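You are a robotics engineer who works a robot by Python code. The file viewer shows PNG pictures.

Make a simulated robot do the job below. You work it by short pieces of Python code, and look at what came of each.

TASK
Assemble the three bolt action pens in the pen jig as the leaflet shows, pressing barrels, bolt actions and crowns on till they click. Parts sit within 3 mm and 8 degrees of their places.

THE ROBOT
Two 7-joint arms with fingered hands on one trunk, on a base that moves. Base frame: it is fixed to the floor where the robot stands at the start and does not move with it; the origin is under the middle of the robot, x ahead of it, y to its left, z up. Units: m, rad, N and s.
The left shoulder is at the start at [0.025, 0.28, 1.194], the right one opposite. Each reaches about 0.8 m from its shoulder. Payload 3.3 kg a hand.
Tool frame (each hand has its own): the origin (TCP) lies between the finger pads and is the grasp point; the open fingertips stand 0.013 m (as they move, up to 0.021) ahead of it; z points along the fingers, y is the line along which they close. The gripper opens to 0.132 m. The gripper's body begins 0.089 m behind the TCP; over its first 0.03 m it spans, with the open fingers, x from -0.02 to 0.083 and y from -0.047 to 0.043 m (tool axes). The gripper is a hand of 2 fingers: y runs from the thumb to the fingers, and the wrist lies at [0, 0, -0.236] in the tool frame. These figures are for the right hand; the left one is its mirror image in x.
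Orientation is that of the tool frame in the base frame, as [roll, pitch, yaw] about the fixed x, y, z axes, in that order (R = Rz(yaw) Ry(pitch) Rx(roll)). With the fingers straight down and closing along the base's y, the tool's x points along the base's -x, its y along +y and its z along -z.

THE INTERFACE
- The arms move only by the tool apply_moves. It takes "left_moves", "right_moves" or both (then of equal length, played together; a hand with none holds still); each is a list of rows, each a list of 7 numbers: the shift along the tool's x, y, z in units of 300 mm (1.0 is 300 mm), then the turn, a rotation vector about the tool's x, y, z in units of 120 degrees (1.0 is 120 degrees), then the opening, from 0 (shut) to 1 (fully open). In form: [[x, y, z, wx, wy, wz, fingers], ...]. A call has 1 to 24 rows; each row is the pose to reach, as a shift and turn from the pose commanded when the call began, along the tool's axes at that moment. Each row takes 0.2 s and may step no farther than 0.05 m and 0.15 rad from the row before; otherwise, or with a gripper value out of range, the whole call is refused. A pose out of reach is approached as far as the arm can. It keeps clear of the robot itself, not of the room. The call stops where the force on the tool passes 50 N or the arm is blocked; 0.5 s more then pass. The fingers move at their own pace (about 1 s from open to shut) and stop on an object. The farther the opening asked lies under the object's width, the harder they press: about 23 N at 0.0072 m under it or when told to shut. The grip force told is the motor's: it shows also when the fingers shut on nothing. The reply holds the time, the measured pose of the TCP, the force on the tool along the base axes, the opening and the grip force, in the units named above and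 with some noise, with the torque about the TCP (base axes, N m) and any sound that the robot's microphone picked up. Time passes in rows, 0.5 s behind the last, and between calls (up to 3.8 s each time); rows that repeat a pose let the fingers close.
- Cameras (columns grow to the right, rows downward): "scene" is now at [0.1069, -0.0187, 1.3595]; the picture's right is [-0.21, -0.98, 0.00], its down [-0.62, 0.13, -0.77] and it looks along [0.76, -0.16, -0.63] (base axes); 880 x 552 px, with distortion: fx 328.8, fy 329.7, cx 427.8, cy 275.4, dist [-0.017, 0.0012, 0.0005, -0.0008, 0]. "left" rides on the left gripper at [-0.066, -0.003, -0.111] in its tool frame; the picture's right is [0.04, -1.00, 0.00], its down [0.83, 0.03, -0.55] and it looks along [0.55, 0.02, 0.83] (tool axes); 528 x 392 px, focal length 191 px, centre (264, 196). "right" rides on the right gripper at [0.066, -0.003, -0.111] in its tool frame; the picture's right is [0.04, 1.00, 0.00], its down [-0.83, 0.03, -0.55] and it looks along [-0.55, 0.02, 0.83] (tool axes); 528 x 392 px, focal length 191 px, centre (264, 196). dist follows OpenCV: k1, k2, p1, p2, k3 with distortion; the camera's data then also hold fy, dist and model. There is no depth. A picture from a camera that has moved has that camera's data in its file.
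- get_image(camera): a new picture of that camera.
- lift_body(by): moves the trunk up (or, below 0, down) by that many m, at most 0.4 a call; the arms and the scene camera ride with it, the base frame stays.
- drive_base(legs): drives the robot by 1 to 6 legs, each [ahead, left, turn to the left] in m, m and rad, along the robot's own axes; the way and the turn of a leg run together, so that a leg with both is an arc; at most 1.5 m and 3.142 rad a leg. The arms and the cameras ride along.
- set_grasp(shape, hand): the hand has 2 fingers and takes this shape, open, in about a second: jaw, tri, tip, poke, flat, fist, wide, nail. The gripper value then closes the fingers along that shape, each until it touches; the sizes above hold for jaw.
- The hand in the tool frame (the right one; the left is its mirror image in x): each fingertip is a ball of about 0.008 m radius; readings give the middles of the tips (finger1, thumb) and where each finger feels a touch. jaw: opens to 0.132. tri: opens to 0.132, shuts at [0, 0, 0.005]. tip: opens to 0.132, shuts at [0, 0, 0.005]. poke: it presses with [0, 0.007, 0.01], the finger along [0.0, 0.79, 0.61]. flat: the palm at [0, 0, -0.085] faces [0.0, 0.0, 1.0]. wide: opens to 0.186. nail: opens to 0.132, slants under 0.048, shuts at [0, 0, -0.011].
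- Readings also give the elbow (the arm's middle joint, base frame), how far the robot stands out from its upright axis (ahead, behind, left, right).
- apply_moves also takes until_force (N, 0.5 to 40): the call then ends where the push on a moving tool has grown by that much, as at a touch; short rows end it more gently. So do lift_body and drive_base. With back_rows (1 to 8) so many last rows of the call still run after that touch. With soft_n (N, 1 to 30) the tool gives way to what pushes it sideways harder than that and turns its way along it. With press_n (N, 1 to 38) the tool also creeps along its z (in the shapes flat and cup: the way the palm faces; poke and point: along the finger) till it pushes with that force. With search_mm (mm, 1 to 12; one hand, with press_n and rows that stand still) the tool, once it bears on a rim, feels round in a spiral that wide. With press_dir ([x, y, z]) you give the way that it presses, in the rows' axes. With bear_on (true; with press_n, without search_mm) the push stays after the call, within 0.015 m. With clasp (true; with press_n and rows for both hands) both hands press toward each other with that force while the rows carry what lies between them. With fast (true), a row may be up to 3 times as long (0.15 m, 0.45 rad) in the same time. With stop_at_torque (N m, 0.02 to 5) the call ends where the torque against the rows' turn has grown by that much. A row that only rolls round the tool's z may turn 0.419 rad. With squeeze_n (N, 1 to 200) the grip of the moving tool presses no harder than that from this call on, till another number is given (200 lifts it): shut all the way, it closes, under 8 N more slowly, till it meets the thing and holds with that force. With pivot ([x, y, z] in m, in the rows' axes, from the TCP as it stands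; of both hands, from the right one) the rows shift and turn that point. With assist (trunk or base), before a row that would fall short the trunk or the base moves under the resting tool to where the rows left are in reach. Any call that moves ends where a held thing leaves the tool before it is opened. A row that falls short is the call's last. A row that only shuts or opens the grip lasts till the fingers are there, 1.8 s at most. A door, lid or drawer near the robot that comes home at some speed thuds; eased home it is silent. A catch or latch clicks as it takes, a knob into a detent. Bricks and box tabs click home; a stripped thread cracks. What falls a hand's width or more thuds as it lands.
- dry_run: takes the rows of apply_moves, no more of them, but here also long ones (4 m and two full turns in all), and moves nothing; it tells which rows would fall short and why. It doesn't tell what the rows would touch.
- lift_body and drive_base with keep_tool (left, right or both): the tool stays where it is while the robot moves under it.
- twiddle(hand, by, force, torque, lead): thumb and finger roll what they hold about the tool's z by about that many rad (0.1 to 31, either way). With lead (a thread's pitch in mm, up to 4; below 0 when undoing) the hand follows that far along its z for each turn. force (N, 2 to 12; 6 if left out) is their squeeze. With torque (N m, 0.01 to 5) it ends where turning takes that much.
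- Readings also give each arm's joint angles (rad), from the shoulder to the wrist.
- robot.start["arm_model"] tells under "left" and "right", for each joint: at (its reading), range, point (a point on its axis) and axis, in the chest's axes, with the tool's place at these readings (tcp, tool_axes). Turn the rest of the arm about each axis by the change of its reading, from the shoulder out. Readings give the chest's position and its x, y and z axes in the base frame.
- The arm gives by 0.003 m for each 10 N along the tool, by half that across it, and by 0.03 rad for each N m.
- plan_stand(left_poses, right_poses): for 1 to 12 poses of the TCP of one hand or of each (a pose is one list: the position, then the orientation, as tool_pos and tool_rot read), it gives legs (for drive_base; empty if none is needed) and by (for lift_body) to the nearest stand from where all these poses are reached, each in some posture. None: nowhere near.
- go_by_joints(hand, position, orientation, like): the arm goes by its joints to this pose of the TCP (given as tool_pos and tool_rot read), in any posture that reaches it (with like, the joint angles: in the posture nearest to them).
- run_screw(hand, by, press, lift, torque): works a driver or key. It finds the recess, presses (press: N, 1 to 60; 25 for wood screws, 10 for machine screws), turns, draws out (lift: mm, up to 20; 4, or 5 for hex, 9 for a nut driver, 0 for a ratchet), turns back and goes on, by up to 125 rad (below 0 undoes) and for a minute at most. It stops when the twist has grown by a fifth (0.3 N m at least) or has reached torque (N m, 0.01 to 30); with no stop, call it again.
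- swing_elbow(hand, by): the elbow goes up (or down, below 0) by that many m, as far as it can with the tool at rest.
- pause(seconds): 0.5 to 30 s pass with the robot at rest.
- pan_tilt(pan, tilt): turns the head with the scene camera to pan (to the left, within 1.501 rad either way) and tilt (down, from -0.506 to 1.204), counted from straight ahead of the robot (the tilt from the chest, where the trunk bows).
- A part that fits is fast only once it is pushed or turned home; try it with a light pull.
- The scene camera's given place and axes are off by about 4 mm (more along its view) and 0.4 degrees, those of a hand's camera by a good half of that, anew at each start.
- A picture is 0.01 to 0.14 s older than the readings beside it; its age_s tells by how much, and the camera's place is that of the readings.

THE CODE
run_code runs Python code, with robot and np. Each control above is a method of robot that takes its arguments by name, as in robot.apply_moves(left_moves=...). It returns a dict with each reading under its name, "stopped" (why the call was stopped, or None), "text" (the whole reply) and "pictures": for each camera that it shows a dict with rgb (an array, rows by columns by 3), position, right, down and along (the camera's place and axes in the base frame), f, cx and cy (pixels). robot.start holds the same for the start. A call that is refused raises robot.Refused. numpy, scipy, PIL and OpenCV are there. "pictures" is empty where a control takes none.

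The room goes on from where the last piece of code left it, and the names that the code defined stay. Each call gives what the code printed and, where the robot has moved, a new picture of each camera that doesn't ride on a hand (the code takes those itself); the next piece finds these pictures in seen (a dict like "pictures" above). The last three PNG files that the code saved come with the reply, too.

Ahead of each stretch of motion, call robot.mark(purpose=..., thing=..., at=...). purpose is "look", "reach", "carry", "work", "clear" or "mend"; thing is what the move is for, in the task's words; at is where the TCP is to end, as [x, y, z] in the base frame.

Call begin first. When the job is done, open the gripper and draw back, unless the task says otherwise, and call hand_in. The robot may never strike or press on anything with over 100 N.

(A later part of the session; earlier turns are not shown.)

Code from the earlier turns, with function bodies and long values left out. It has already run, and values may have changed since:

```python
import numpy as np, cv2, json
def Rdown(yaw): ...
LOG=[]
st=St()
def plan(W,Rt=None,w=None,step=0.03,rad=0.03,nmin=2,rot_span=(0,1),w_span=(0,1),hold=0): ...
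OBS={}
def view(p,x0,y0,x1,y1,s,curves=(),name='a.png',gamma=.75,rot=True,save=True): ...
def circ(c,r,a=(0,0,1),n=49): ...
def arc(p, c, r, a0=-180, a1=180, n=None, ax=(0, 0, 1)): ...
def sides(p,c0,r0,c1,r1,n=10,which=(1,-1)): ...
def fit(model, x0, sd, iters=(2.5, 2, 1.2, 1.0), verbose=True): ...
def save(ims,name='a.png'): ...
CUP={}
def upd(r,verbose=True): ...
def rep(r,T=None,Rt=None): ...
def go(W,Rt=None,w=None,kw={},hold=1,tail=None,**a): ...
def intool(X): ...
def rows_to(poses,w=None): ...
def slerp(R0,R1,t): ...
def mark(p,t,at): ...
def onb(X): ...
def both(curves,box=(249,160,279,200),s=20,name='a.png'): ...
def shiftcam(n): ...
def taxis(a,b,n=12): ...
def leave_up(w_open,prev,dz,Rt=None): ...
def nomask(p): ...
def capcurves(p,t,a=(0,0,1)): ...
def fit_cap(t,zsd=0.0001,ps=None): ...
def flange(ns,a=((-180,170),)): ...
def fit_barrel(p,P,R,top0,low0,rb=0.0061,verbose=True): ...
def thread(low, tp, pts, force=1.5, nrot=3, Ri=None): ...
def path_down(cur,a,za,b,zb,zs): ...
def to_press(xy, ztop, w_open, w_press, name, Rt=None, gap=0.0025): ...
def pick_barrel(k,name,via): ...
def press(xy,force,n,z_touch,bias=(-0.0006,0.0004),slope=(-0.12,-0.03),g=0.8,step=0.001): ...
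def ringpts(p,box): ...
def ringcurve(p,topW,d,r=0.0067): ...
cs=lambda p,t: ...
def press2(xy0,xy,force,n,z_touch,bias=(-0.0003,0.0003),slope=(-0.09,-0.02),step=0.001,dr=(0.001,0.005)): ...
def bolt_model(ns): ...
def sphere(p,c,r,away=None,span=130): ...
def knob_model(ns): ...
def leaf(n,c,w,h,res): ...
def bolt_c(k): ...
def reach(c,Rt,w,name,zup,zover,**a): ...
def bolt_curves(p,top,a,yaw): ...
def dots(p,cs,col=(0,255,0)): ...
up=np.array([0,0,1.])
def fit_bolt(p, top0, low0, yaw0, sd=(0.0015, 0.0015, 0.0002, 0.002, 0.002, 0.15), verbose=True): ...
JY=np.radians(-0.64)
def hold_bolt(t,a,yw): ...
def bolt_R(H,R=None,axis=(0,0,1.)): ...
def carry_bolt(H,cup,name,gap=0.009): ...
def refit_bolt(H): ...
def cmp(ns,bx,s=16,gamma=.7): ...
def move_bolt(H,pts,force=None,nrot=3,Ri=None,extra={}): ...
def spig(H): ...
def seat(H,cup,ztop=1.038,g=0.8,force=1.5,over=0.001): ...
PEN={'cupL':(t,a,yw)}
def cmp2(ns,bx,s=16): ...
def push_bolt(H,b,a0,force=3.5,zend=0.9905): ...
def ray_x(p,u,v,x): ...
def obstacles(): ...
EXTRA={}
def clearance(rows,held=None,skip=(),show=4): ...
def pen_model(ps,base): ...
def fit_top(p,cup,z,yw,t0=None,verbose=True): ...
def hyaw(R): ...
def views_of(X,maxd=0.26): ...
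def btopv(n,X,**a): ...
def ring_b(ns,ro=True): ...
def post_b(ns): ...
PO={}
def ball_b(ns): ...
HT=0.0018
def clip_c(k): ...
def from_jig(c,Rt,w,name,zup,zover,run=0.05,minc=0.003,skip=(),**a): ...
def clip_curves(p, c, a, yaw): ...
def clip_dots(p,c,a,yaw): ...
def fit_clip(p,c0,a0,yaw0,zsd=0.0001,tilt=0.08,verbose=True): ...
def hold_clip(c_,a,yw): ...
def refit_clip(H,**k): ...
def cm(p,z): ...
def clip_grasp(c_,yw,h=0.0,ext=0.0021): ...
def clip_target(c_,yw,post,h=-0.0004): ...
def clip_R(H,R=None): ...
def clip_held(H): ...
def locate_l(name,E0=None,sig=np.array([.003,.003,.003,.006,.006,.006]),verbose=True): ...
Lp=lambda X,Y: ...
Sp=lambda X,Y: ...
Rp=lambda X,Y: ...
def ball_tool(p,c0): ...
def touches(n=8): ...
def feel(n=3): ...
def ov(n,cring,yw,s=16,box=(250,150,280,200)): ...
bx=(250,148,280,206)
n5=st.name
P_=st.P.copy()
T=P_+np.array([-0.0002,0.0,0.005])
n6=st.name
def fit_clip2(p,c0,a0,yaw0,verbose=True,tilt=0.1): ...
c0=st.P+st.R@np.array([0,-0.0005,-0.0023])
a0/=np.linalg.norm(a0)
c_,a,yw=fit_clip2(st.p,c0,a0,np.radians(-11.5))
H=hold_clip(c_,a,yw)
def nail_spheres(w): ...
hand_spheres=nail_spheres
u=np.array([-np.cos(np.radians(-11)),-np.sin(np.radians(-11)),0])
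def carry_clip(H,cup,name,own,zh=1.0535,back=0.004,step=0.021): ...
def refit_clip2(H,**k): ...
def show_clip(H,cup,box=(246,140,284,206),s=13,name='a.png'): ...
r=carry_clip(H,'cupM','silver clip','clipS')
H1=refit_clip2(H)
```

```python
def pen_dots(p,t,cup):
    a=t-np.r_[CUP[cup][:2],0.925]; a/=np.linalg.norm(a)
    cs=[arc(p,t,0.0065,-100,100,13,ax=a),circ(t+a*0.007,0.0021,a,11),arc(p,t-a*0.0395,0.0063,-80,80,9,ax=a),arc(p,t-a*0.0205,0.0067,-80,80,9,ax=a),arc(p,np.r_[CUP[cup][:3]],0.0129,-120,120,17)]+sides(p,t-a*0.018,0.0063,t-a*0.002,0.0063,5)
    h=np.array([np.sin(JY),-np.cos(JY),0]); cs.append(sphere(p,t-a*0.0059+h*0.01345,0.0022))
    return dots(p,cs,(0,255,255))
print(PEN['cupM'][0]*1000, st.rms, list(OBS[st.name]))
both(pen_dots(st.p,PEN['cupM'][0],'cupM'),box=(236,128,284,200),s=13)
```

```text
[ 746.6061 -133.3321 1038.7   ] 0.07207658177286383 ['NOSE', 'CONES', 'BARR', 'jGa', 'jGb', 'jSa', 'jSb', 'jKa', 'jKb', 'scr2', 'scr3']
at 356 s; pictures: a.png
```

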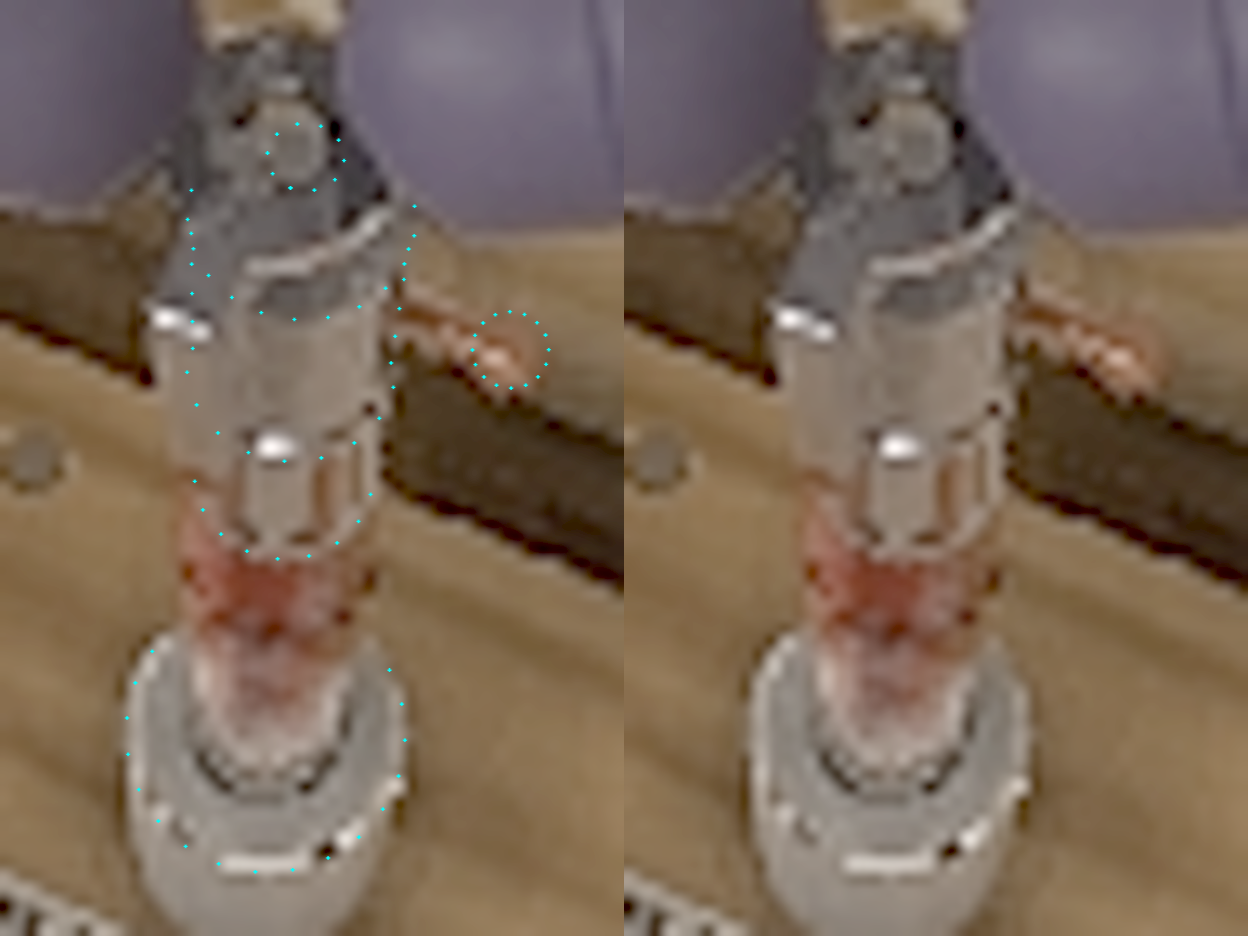

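```python
def move_clip(H,pts,force=None,nrot=3,Ri=None):
    Ri=clip_R(H) if Ri is None else Ri; poses=[]
    for i,X in enumerate(pts):
        R=slerp(st.R,Ri,min(1,(i+1)/nrot)); poses.append((np.array(X)-R@H['t'],R))
    kw=dict(until_force=force) if force else {}
    r=robot.apply_moves(right_moves=rows_to(poses),**kw); upd(r); rep(r,poses[-1][0],Ri); return r
H=dict(H1); H['a']=np.array([0.055,-0.01,-1.]); H['a']/=np.linalg.norm(H['a'])
pinM=PEN['cupM'][0][:2]+[-0.0001,0.0002]
cur=st.P+st.R@H['t']; aim=np.r_[pinM+[-0.0003,0.0001],1.0490]
r=move_clip(H,[cur+(aim-cur)*np.array([min(1,t*1.2)]*2+[t]) for t in (0.25,0.5,0.75,1,1,1)])
H1=refit_clip2(H); print(pinM*1000); show_clip(H1,'cupM')
```

```text
R164 t=357.3 lm=12 P=[ 744.96 -133.09 1047.09] err=[-0.67 -0.37  0.37] rerr=[-0.5  6.9  2.3]
   read-vis=[-0.4 -2.3 -1. ] F=[0.1, -0.3, -0.4] w=0.0073 g=2.3 tips=[[-0.0005, 0.0108, -0.011], [0.0003, -0.0119, -0.0114]]
   right_mean force [0.19, -0.51, -0.47]
   right_touch [[-0.0017, 0.0049, -0.0039], [-0.0009, -0.007, -0.0035]]
clip [ 745.54 -133.21 1049.37] lean deg [0.5 0.3] yaw 0.5 in tool [-0.36 -0.34 -2.31] axis [ 0.052 -0.007 -0.999]
[ 746.5061 -133.1321]
at 357 s; pictures: scene, a.png
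```

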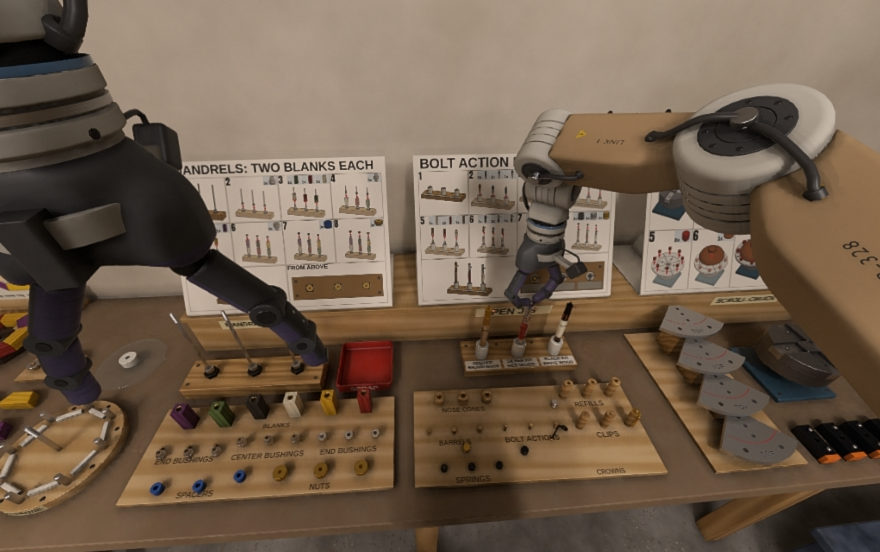

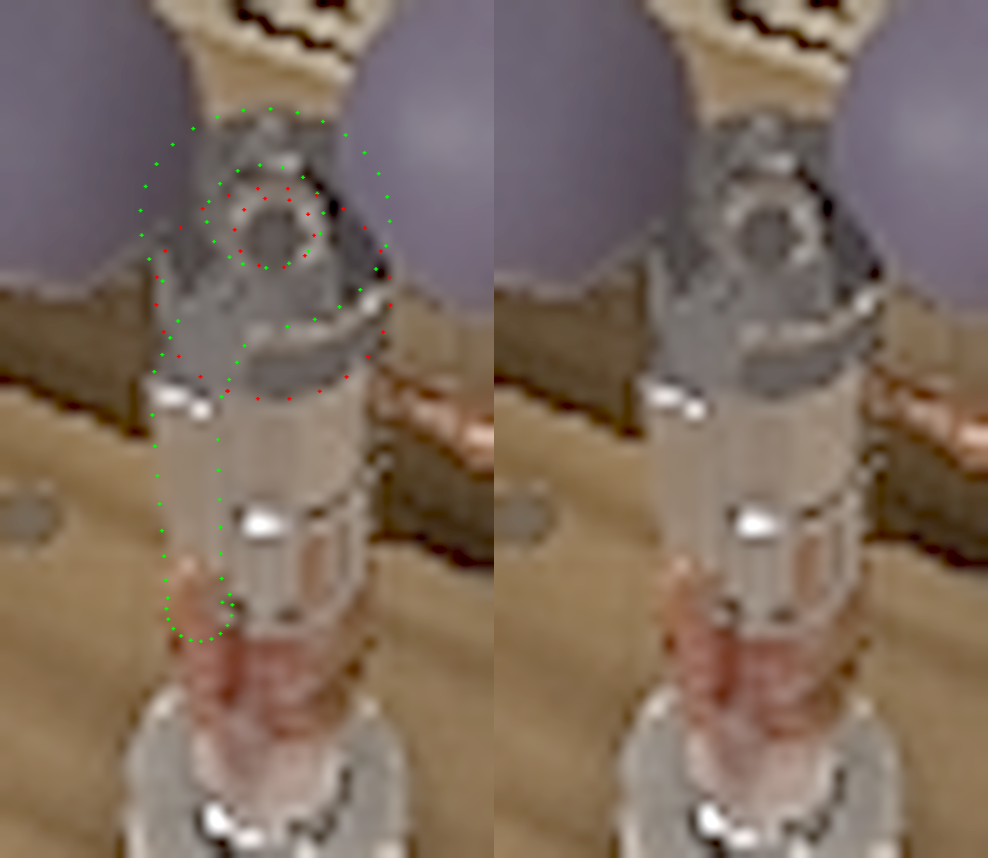

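```python
H=dict(H1); cur=st.P+st.R@H['t']; a0=np.r_[pinM+[0.0,-0.0001]]
pts=[np.r_[cur[:2]+(a0-cur[:2])*u,z] for u,z in ((0.6,1.0488),(1,1.048),(1,1.0472),(1,1.0464),(1,1.0456),(1,1.0448),(1,1.044),(1,1.044))]
r=move_clip(H,pts,force=1.5,Ri=st.R.copy())
H1=refit_clip2(H); show_clip(H1,'cupM')
```

```text
R165 t=358.7 lm=11 P=[ 746.68 -132.44 1044.08] err=[0.75 0.67 2.36] rerr=[-1.2  0.3  0. ]
   read-vis=[ 0.4 -1.5 -1.5] F=[-0.1, 0.1, -0.2] w=0.0000 g=2.2 tips=[[0.0003, 0.0073, -0.0097], [0.0003, -0.0082, -0.0116]]
   stopped in row 5 (right hand): the held thing left the tool; the commanded pose is now the measured one
clip [ 747.28 -132.21 1046.36] lean deg [1.5 1.4] yaw 0.5 in tool [-0.5  -0.02 -2.32] axis [ 0.028  0.005 -1.   ]
at 359 s; pictures: scene, a.png
```

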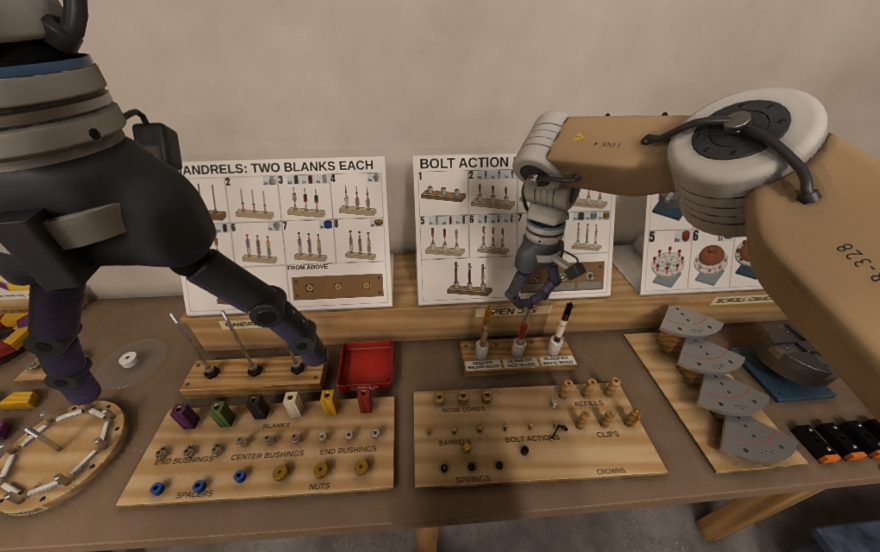

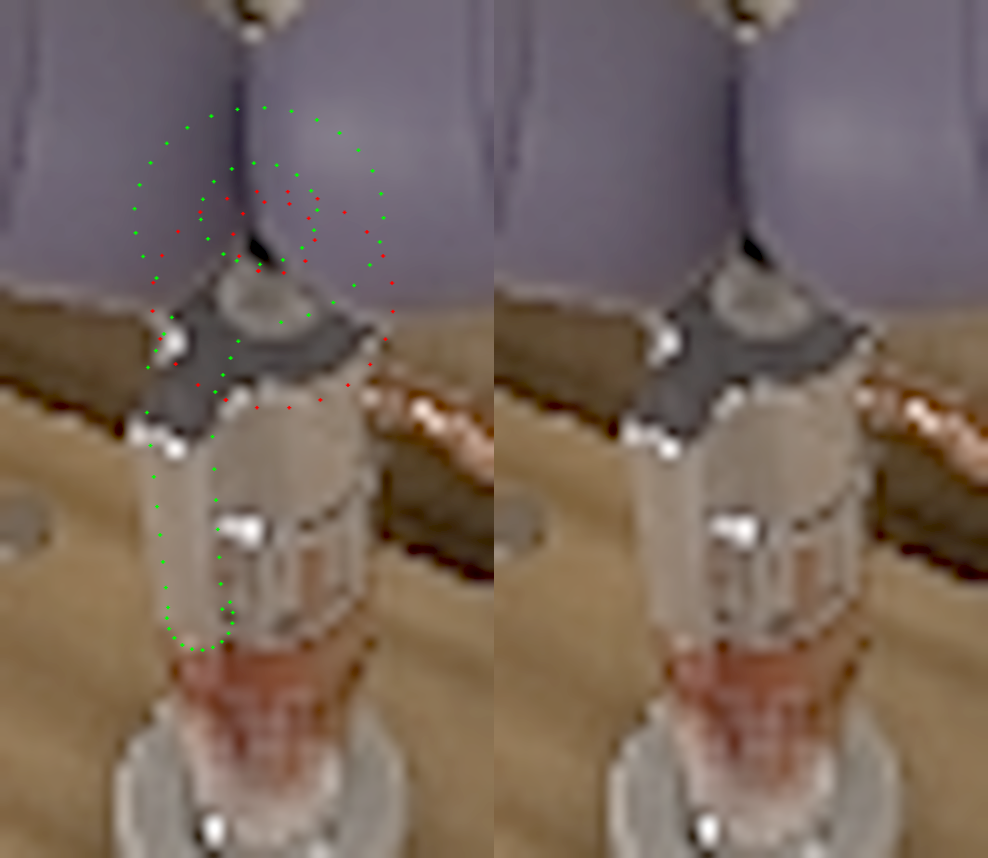

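```python
r=leave_up(0.026,'silver clip',0.012); aS=st.name
def fit_seated(p,cup,yw0,t0=None):
    t0=PEN[cup][0] if t0 is None else t0
    return fit_clip(p,np.r_[t0[:2],1.0402],up,yw0,tilt=0.03)
c_,a,yw=fit_seated(st.p,'cupM',JY)
both(clip_dots(st.p,c_,a,yw)+pen_dots(st.p,PEN['cupM'][0],'cupM'),box=(236,128,284,200),s=13)
```

```text
R166 t=360.7 lm=13 P=[ 746.3  -132.49 1055.61] err=[-0.38 -0.05 -0.47]
   read-vis=[ 0.1 -1.4 -0.5] F=[0.1, 0.0, 0.0] w=0.0248 g=0.0 tips=[[0.0001, 0.0215, -0.0111], [-0.0009, -0.0213, -0.0123]]
clip [ 746.71 -133.42 1040.21] lean deg [0.6 0.6] yaw -9.8 in tool [-1.   -0.9  15.37]
at 361 s; pictures: scene, a.png
```

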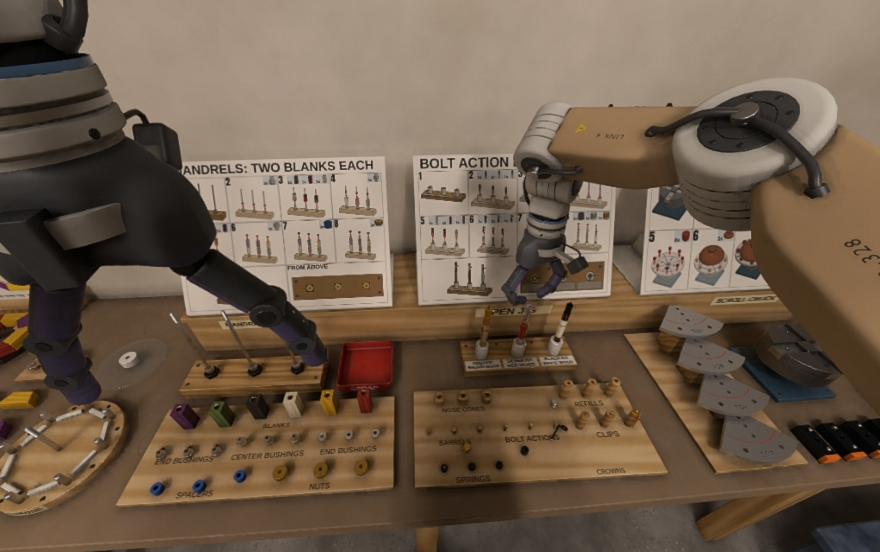

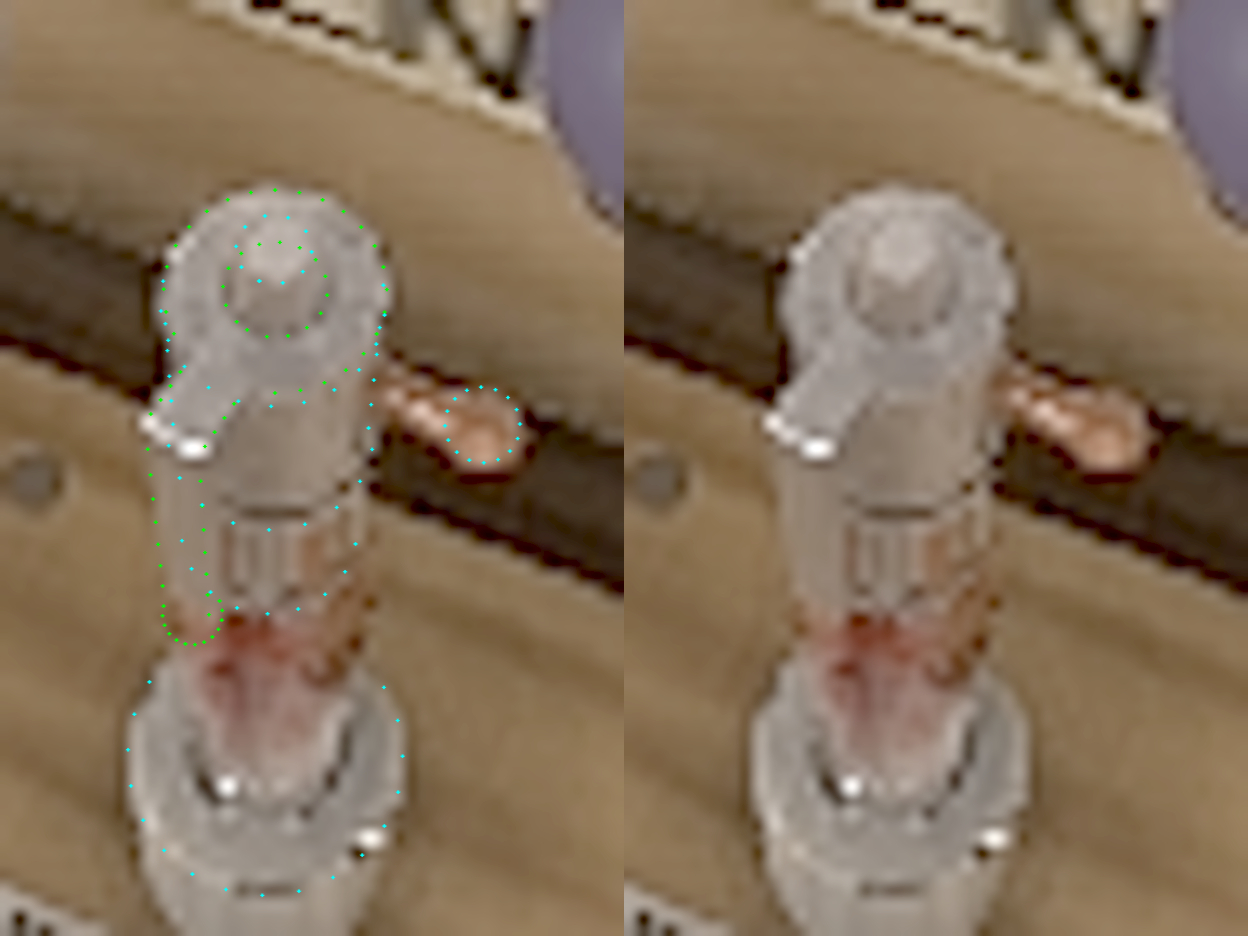

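```python
CLIPON={'cupM':(c_,yw)}
def clip_obst(cup):
    c,yw=CLIPON[cup]; u=np.array([-np.cos(yw),-np.sin(yw),0]); EXTRA[cup+'clip']=(c+u*0.0095-[0,0,0.0015],c+u*0.0102-[0,0,0.032],0.002)
clip_obst('cupM')
def nudge_pose(cup,rad=0.0129):
    c=CLIPON[cup][0]; u=np.array([-np.cos(JY),-np.sin(JY),0]); Rt=Rdown(JY); return c+u*rad+[0,0,0.0002]-Rt@np.array([0,-0.0005,-0.011]),Rt
T,Rt=nudge_pose('cupM'); W=[np.r_[T[:2],st.P[2]-0.008],T]; a_=dict(hold=2,rad=0.008,step=0.009,rot_span=(0,0.7))
rows,_=plan(W,Rt,0.018,**a_); print(len(rows))
if clearance(rows)>0.0015:
    mark('mend','silver clip',T); r=go(W,Rt,0.018,**a_)
    c_,a,yw=fit_seated(st.p,'cupM',yw)
    both(clip_dots(st.p,c_,a,yw),box=(236,150,292,222),s=11)
```

```text
8
clearance mm [('cupMhandle', np.float64(4.2), 5), ('cupM', np.float64(4.8), 5), ('cupMclip', np.float64(6.2), 5), ('cupMtop', np.float64(8.6), 5)]
R167 t=362.3 lm=12 P=[ 733.38 -132.92 1029.88] err=[-0.43 -0.14  0.47] rerr=[-2.6  0.3 -1.3]
   read-vis=[-0.2 -1.6 -1.9] F=[0.1, 1.0, 0.1] w=0.0189 g=0.1 tips=[[0.0004, 0.0169, -0.0107], [-0.0008, -0.0175, -0.0122]]
   right_mean force [0.02, -0.06, 0.13]
clip [ 747.08 -133.51 1040.19] lean deg [-0.1  0.4] yaw -10.3 in tool [-13.71  -0.45 -10.31]
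at 362 s; pictures: scene, a.png
```

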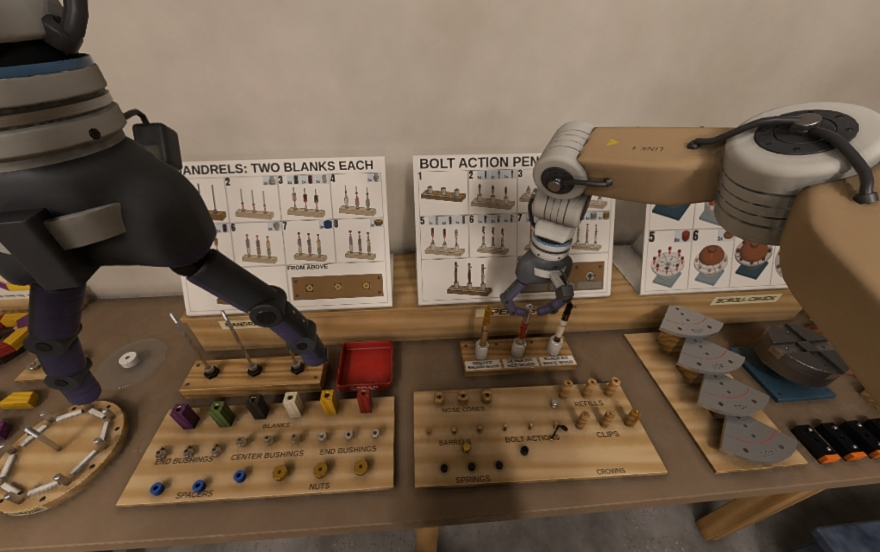

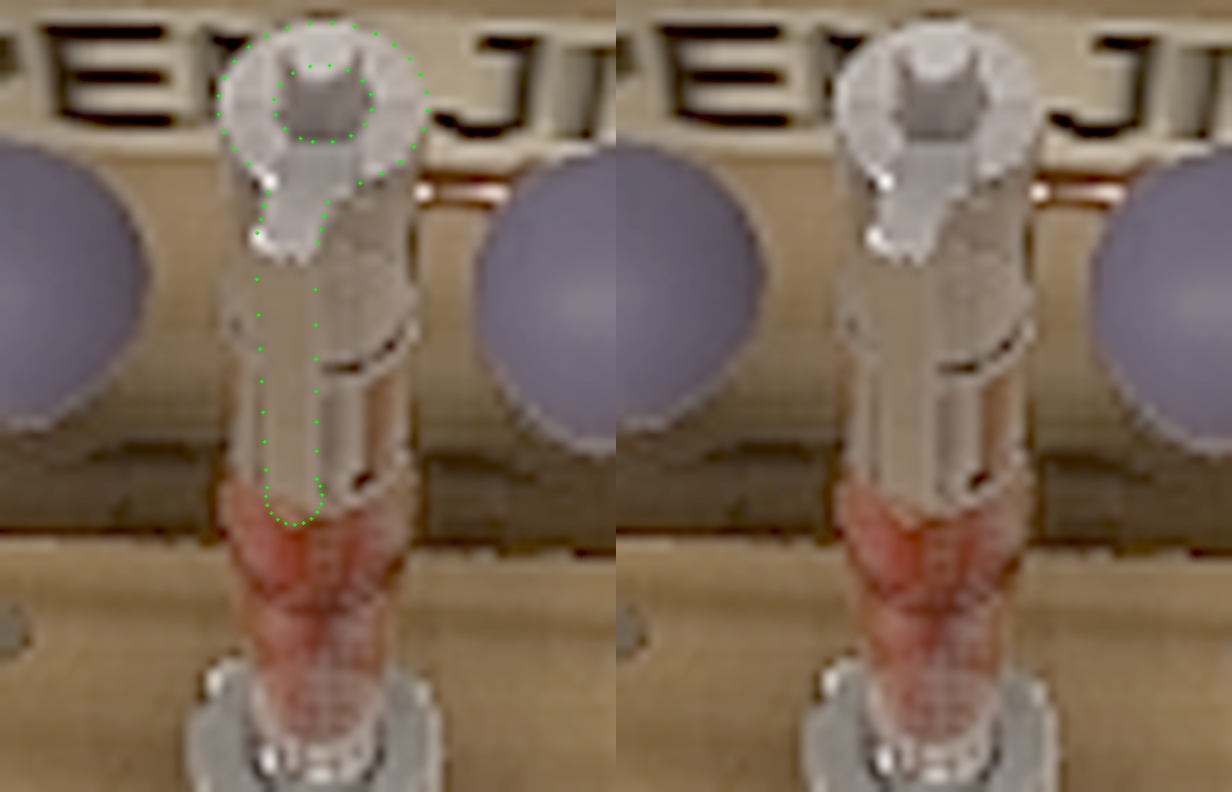

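```python
rows=[[0,0,0,0,0,0,w/0.132] for w in (0.010,0.006,0.0028,0.018)]
r=robot.apply_moves(right_moves=rows,squeeze_n=1.5); st.w=0.018; upd(r); rep(r)
c_,a,yw=fit_seated(st.p,'cupM',np.radians(-2))
both(clip_dots(st.p,c_,a,yw),box=(236,150,292,222),s=11)
```

```text
R168 t=365.9 lm=12 P=[ 733.5  -132.94 1030.07]
   read-vis=[-0.2 -1.6 -1.9] F=[0.4, -0.4, -0.2] w=0.0175 g=0.0 tips=[[0.0004, 0.0169, -0.0107], [0.0006, -0.017, -0.0106]]
   right_mean force [0.08, -0.06, -0.08]
clip [ 747.05 -133.67 1040.21] lean deg [ 0.3 -0.3] yaw -4.9 in tool [-13.55  -0.59 -10.13]
at 366 s; pictures: scene, a.png
```

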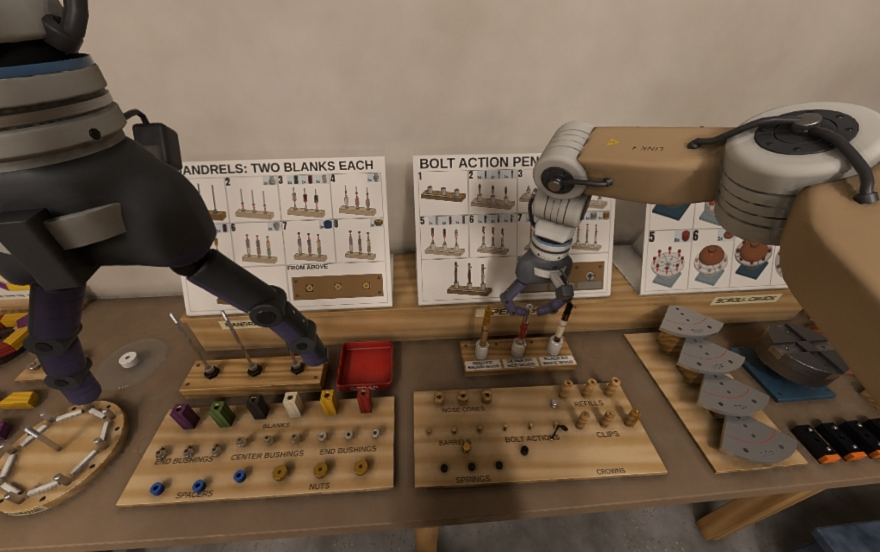

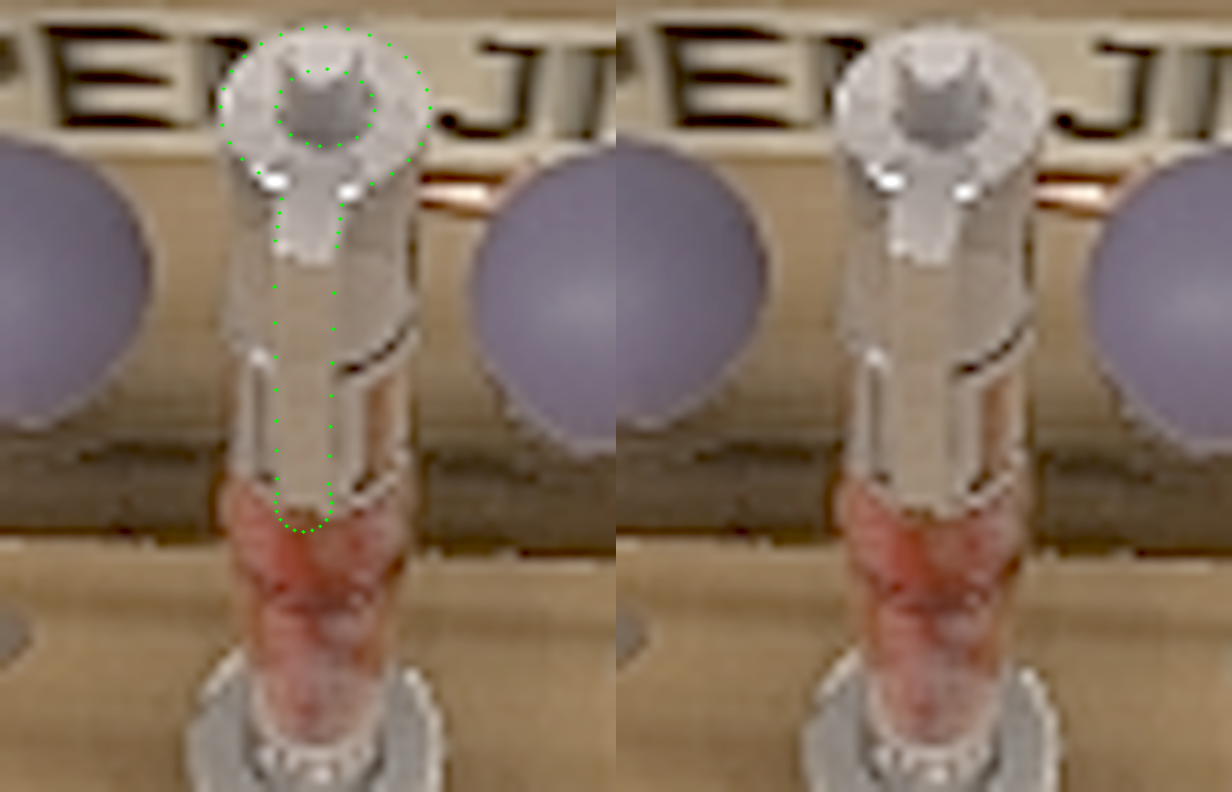

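```python
T=st.P+np.array([0.0002,-0.0007,0])
rows=rows_to([(T,st.R)],0.010)+rows_to([(T,st.R)],0.006)+rows_to([(T,st.R)],0.0028)+rows_to([(T,st.R)],0.018)
r=robot.apply_moves(right_moves=rows,squeeze_n=1.5); st.w=0.018; upd(r); rep(r,T)
c_,a,yw=fit_seated(st.p,'cupM',np.radians(-1)); CLIPON['cupM']=(c_,yw); clip_obst('cupM')
both(clip_dots(st.p,c_,a,yw),box=(236,150,292,222),s=11)
```

```text
R169 t=369.3 lm=12 P=[ 733.43 -133.31 1029.48] err=[-0.28  0.33 -0.59]
   read-vis=[-0.2 -1.6 -1.9] F=[0.3, -0.5, 0.4] w=0.0168 g=0.2 tips=[[0.0004, 0.0169, -0.0107], [-0.0006, -0.0168, -0.0118]]
   right_mean force [-0.11, 0.11, 0.06]
clip [ 747.1  -133.27 1040.21] lean deg [0.4 0.6] yaw 0.4 in tool [-13.67   0.18 -10.73]
at 369 s; pictures: scene, a.png
```

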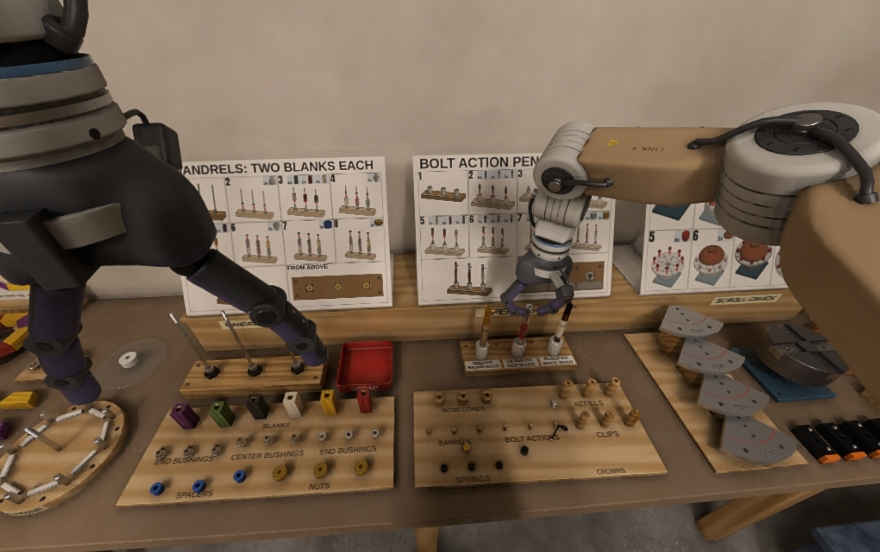

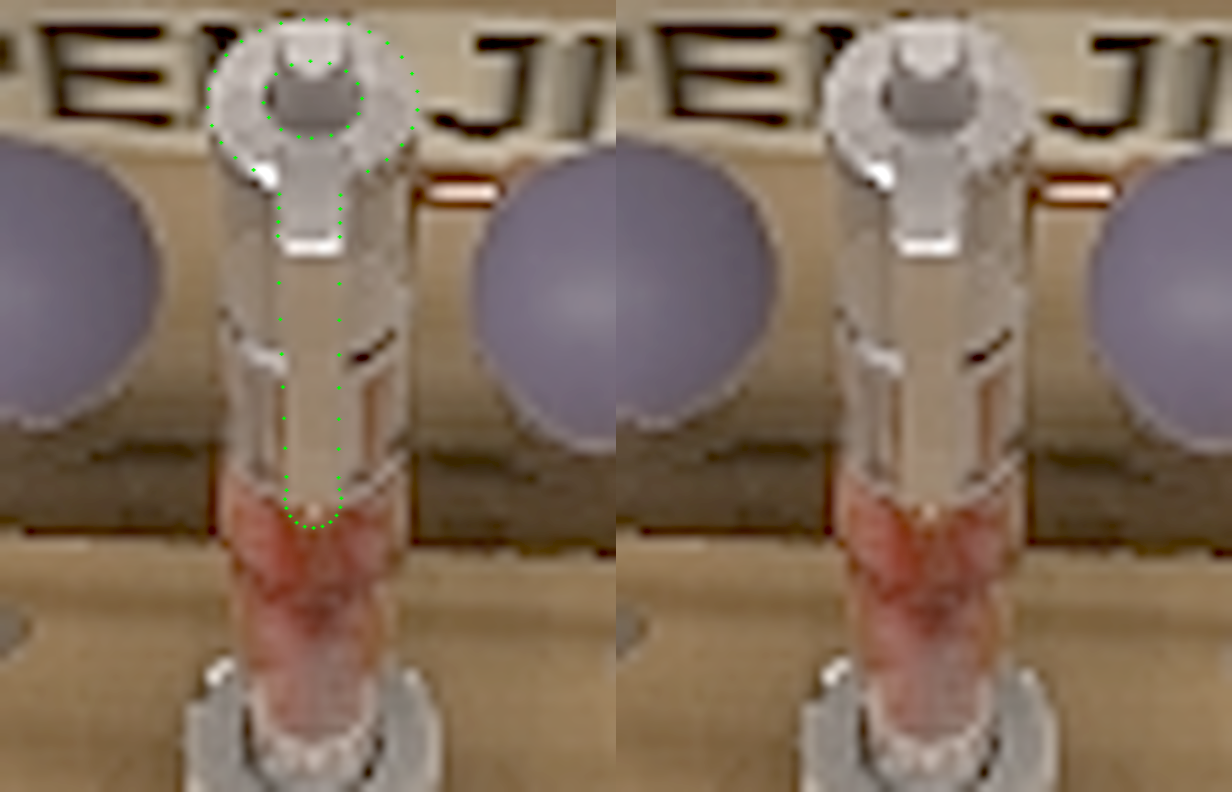

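```python
RN=Rdown(np.radians(20.7)); GN=np.array([0,-0.0006,0.0])
cG=clip_c('G')-[0,0,HT]; cG[:2]=onb(np.r_[PO['G'][:2],0.9318])[:2]+[0.0002,0]
T=np.r_[cG[:2],0.9275]-RN@GN
W=[st.P+[-0.05,-0.005,0.002],np.r_[T[:2],0.975],T]; a_=dict(hold=2,rad=0.03,step=0.024,rot_span=(0.2,0.8),w_span=(0.1,0.5))
rows,_=plan(W,RN,0.024,**a_); print(len(rows))
if clearance(rows,skip=('clipG',),show=5)>0.002:
    mark('reach','gold clip',T); r=go(W,RN,0.024,**a_)
    c_,a,yw=fit_clip(st.p,cG,up,np.radians(-1.8),tilt=0.02); print(cG*1000)
    both(clip_dots(st.p,c_,a,yw),box=(236,150,292,222),s=11)
```

```text
18
clearance mm [('clipS', np.float64(4.5), 15), ('cupMhandle', np.float64(5.8), 0), ('cupM', np.float64(6.0), 0), ('cupMclip', np.float64(7.6), 0), ('cupMtop', np.float64(9.9), 0)]
R170 landmarks 13 rms px 0.174 d [ 0.54  1.88  1.16  1.14  0.25 -0.53]
R170 t=374.1 lm=13 P=[ 581.39 -293.54  927.68] err=[1.02 0.77 0.18] rerr=[-1.5  0.1  0.5]
   read-vis=[-0.9 -1.5 -0.8] F=[0.3, 0.5, -0.4] w=0.0238 g=0.1 tips=[[0.0004, 0.0207, -0.0109], [0.0003, -0.0212, -0.012]]
   right_mean force [-0.02, 0.07, 0.13]
clip [ 580.67 -294.58  931.83] lean deg [ 0.2 -0.5] yaw 1.1 in tool [ 1.05 -0.72 -4.14]
[ 580.5918 -294.8693  931.8   ]
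at 374 s; pictures: scene, a.png
```

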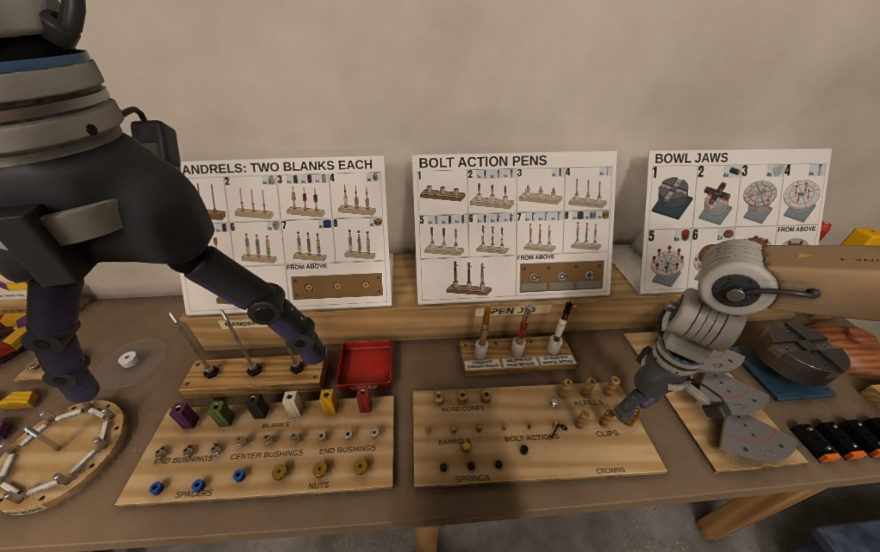

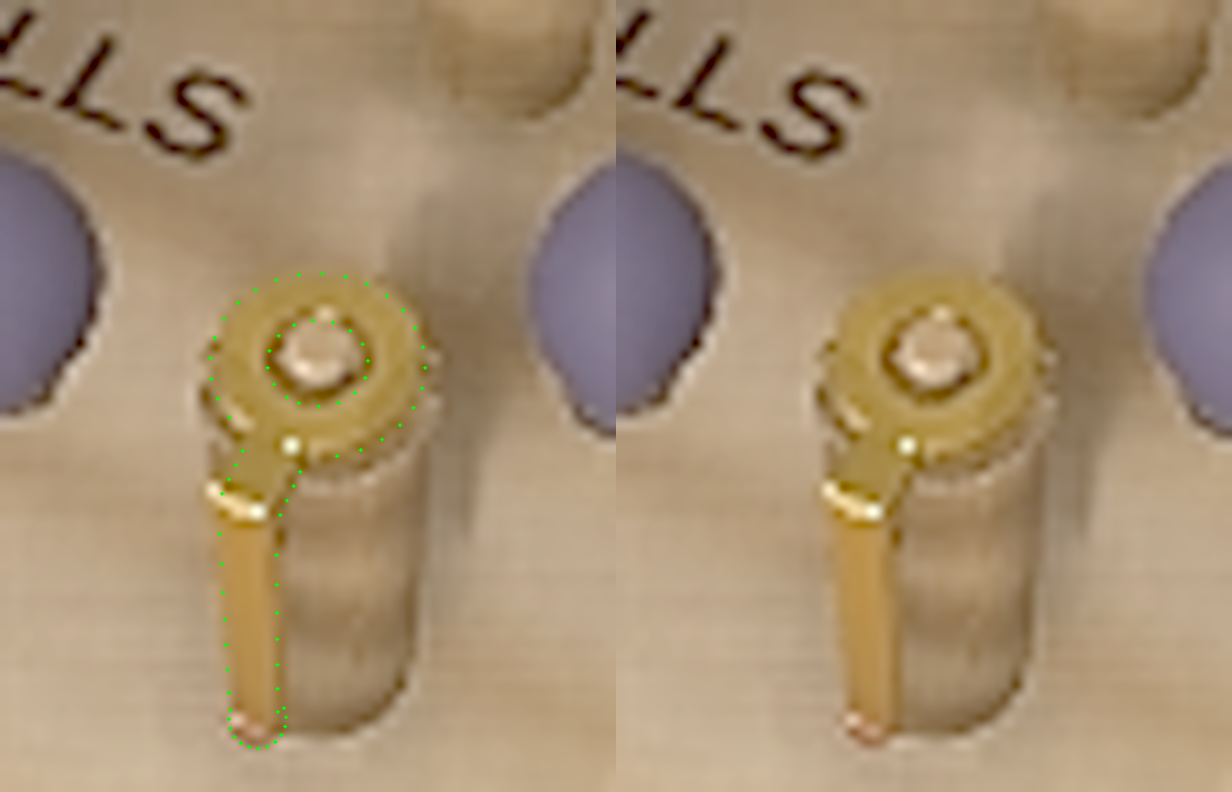

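```python
import inspect
print(c_,cG,GN,RN, intool(c_))
print(st.P, st.w, hyaw(st.R))
view(st.p,0,0,528,392,2,name='b.png')
both(dots(st.p,[circ(c_,0.0064),circ(c_,0.003)]),box=(236,140,294,206),s=10)
```

```text
[ 0.5807 -0.2946  0.9318] [ 0.5806 -0.2949  0.9318] [ 0.     -0.0006  0.    ] [[-0.9354 -0.3535 -0.    ]
 [-0.3535  0.9354  0.    ]
 [ 0.      0.     -1.    ]] [ 0.001  -0.0007 -0.0041]
[ 0.5814 -0.2935  0.9277] 0.024 20.72790720744841
at 374 s; pictures: b.png, a.png
```

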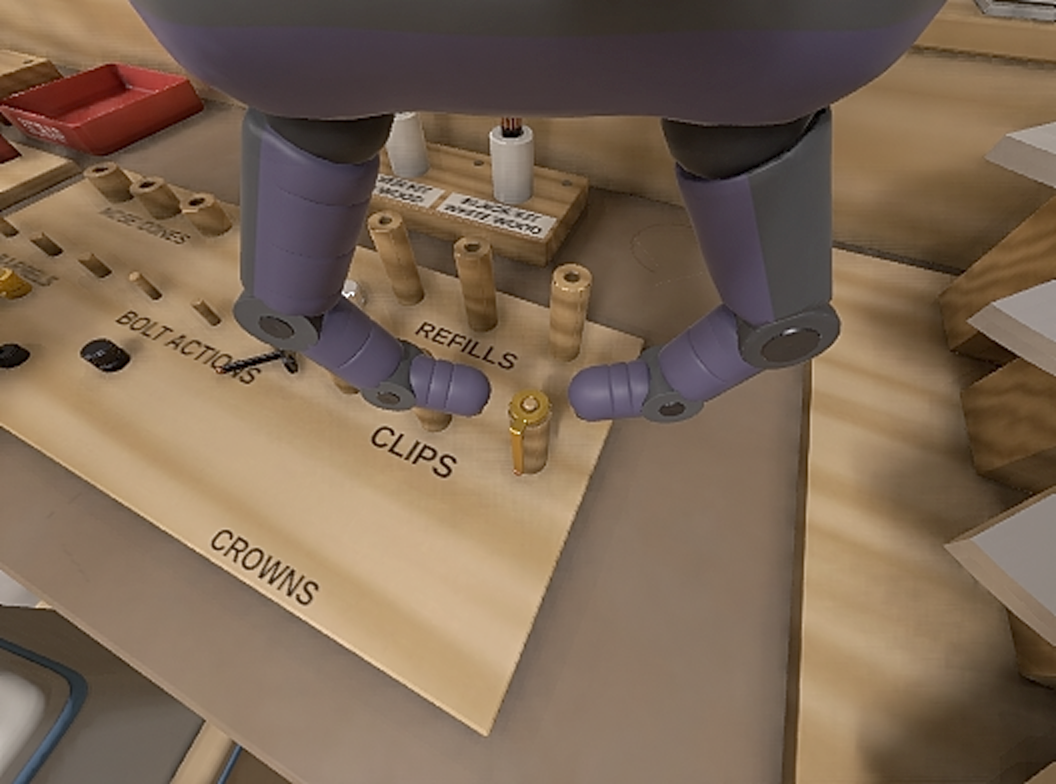

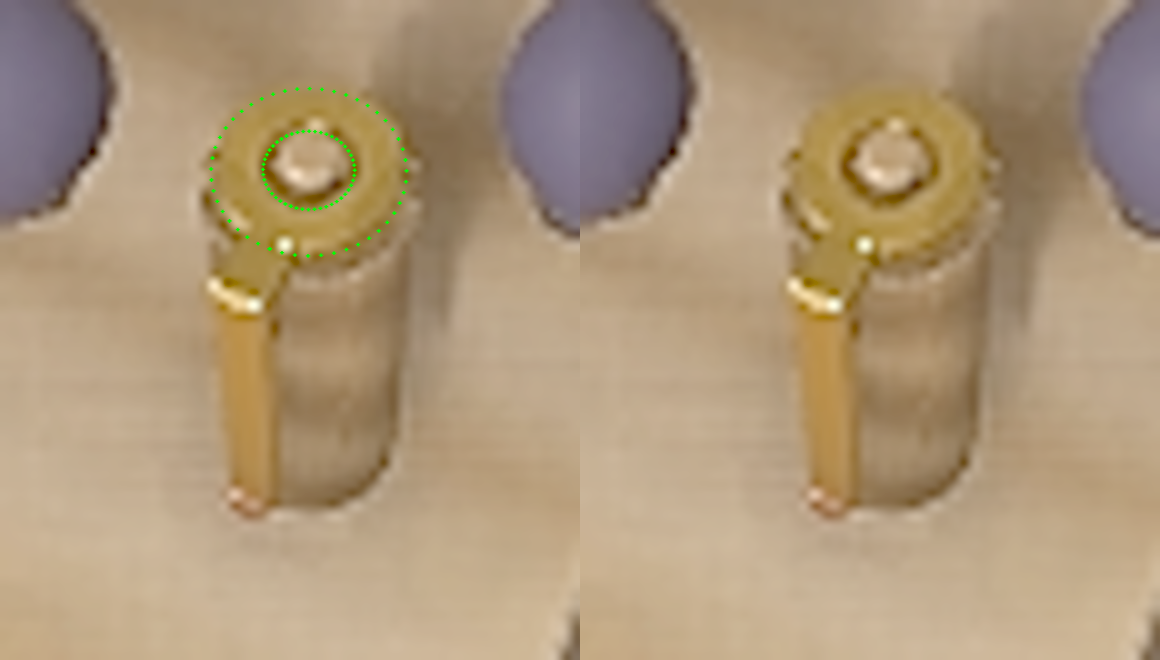

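```python
for l in LOG[-32:]:
    print(l['name'],l['t'],(l['vP']*1000).round(2),round(hyaw(l['vR']),1),l['w'],l['F'],np.round(np.array(l['tips'])*1000,1).tolist())
print((clip_c('clipS')*1000) if 'clipS' in PO else PO.keys())
```

```text
R139 310.9 [ 584.11 -203.11  938.29] 35.0 0.0123 [-1.2, 0.4, 1.0] [[0.3, 13.8, 4.8], [-0.1, -13.6, 3.9]]
R140 311.6 [ 585.01 -202.59  941.35] 35.0 0.0111 [-0.9, 0.5, 0.5] [[-0.5, 12.0, 4.0], [-0.2, -12.1, 5.1]]
R141 314.5 [ 580.37 -203.57  939.12] 98.2 0.0287 [-0.9, -1.1, 1.0] [[0.2, 22.9, 5.1], [0.2, -22.8, 4.5]]
R142 315.4 [ 581.69 -203.79  936.15] 99.0 0.0251 [0.7, 0.1, 0.3] [[-0.1, 21.0, 5.3], [0.2, -21.1, 4.8]]
R143 316.4 [ 581.48 -203.97  935.75] 99.0 0.014 [0.2, -0.1, 0.0] [[0.0, 14.7, 4.6], [0.1, -16.1, 4.9]]
R144 317.3 [ 581.97 -204.45  939.65] 99.0 0.0135 [-0.7, 0.1, -1.0] [[0.0, 14.7, 4.6], [-0.5, -14.9, 4.6]]
R145 318.5 [ 580.9  -204.19  966.31] 99.0 0.0003 [-0.4, -0.2, 0.0] [[-0.3, 8.5, 5.6], [0.3, -8.7, 5.3]]
R146 319.4 [ 580.24 -204.24  966.59] 99.0 0.1246 [-0.1, -0.4, -0.5] [[0.2, 70.5, 6.6], [0.9, -70.4, 6.1]]
R147 323.9 [ 582.34 -247.96  951.82] 11.3 0.0257 [0.6, 0.0, 0.7] [[0.1, 20.7, -10.8], [-0.5, -22.2, -12.1]]
R148 325.5 [ 581.11 -248.72  927.48] 10.8 0.0257 [0.5, -0.6, -0.4] [[0.1, 20.7, -10.8], [-0.5, -22.2, -12.1]]
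R149 327.4 [ 581.7  -247.79  927.25] 10.8 0.0078 [-0.3, 1.6, 0.1] [[-0.3, 10.7, -10.0], [-0.5, -14.2, -11.4]]
R150 328.9 [ 581.7  -247.92  927.3 ] 10.8 0.0079 [-1.1, 1.8, 0.8] [[0.2, 12.2, -9.8], [-0.5, -14.2, -11.4]]
R151 330.9 [ 582.17 -248.18  925.87] 10.8 0.0086 [-0.6, 0.4, 0.4] [[0.4, 11.5, -11.4], [-0.4, -12.9, -11.5]]
R152 332.4 [ 582.17 -248.22  926.19] 10.8 0.0085 [0.4, -1.4, 0.0] [[0.4, 11.5, -11.4], [-0.4, -12.9, -11.5]]
R153 334.6 [ 582.89 -248.29  927.94] 10.8 0.0071 [0.1, -1.7, 0.1] [[-0.5, 10.8, -11.0], [-0.4, -12.9, -11.5]]
R154 336.0 [ 582.63 -248.66  929.51] 10.8 0.0075 [-0.3, -0.6, -1.8] [[-0.5, 10.8, -11.0], [-0.7, -12.4, -10.7]]
R155 337.5 [ 582.97 -248.41  929.65] 10.8 0.0075 [0.0, 0.0, 0.5] [[-0.5, 10.8, -11.0], [-0.7, -12.4, -10.7]]
R156 338.0 [ 583.13 -248.26  929.93] 10.8 0.0075 [-1.2, 0.7, -0.5] [[-0.5, 10.8, -11.0], [-0.7, -12.4, -10.7]]
R157 342.0 [ 583.52 -248.04  930.27] 10.8 0.0075 [-0.2, 0.7, 0.5] [[-0.5, 10.8, -11.0], [-0.7, -12.4, -10.7]]
R158 346.0 [ 583.52 -248.03  930.28] 10.8 0.0074 [-0.6, 0.1, 0.3] [[-0.5, 10.8, -11.0], [-0.7, -12.4, -10.7]]
R159 347.3 [ 582.26 -248.84  929.99] 10.8 0.0074 [0.2, 1.9, 0.7] [[-0.5, 10.8, -11.0], [-0.7, -12.4, -10.7]]
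R160 348.3 [ 582.26 -248.89  929.97] 10.8 0.0075 [0.9, 2.3, 0.5] [[-0.5, 10.8, -11.0], [-0.3, -12.0, -11.5]]
R161 349.6 [ 581.93 -248.49  931.53] 10.8 0.0074 [0.1, -0.1, -0.7] [[-0.5, 10.8, -11.0], [0.3, -11.9, -11.4]]
R162 351.3 [ 581.14 -248.5   936.84] 10.8 0.0074 [-0.4, 0.1, 0.0] [[-0.5, 10.8, -11.0], [0.3, -11.9, -11.4]]
R163 356.0 [ 742.3  -132.28 1051.02] 21.4 0.0073 [0.8, -0.4, 0.3] [[-0.5, 10.8, -11.0], [0.3, -11.9, -11.4]]
R164 357.3 [ 744.96 -133.09 1047.09] 20.1 0.0073 [0.1, -0.3, -0.4] [[-0.5, 10.8, -11.0], [0.3, -11.9, -11.4]]
R165 358.7 [ 746.68 -132.44 1044.08] 20.1 0.0 [-0.1, 0.1, -0.2] [[0.3, 7.3, -9.7], [0.3, -8.2, -11.6]]
R166 360.7 [ 746.3  -132.49 1055.61] 20.1 0.0248 [0.1, 0.0, 0.0] [[0.1, 21.5, -11.1], [-0.9, -21.3, -12.3]]
R167 362.3 [ 733.38 -132.92 1029.88] -0.7 0.0189 [0.1, 1.0, 0.1] [[0.4, 16.9, -10.7], [-0.8, -17.5, -12.2]]
R168 365.9 [ 733.5  -132.94 1030.07] -0.7 0.0175 [0.4, -0.4, -0.2] [[0.4, 16.9, -10.7], [0.6, -17.0, -10.6]]
R169 369.3 [ 733.43 -133.31 1029.48] -0.7 0.0168 [0.3, -0.5, 0.4] [[0.4, 16.9, -10.7], [-0.6, -16.8, -11.8]]
R170 374.1 [ 581.39 -293.54  927.68] 20.7 0.0238 [0.3, 0.5, -0.4] [[0.4, 20.7, -10.9], [0.3, -21.2, -12.0]]
dict_keys(['K', 'S', 'G'])
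at 374 s; pictures: none, as the robot has not moved
```

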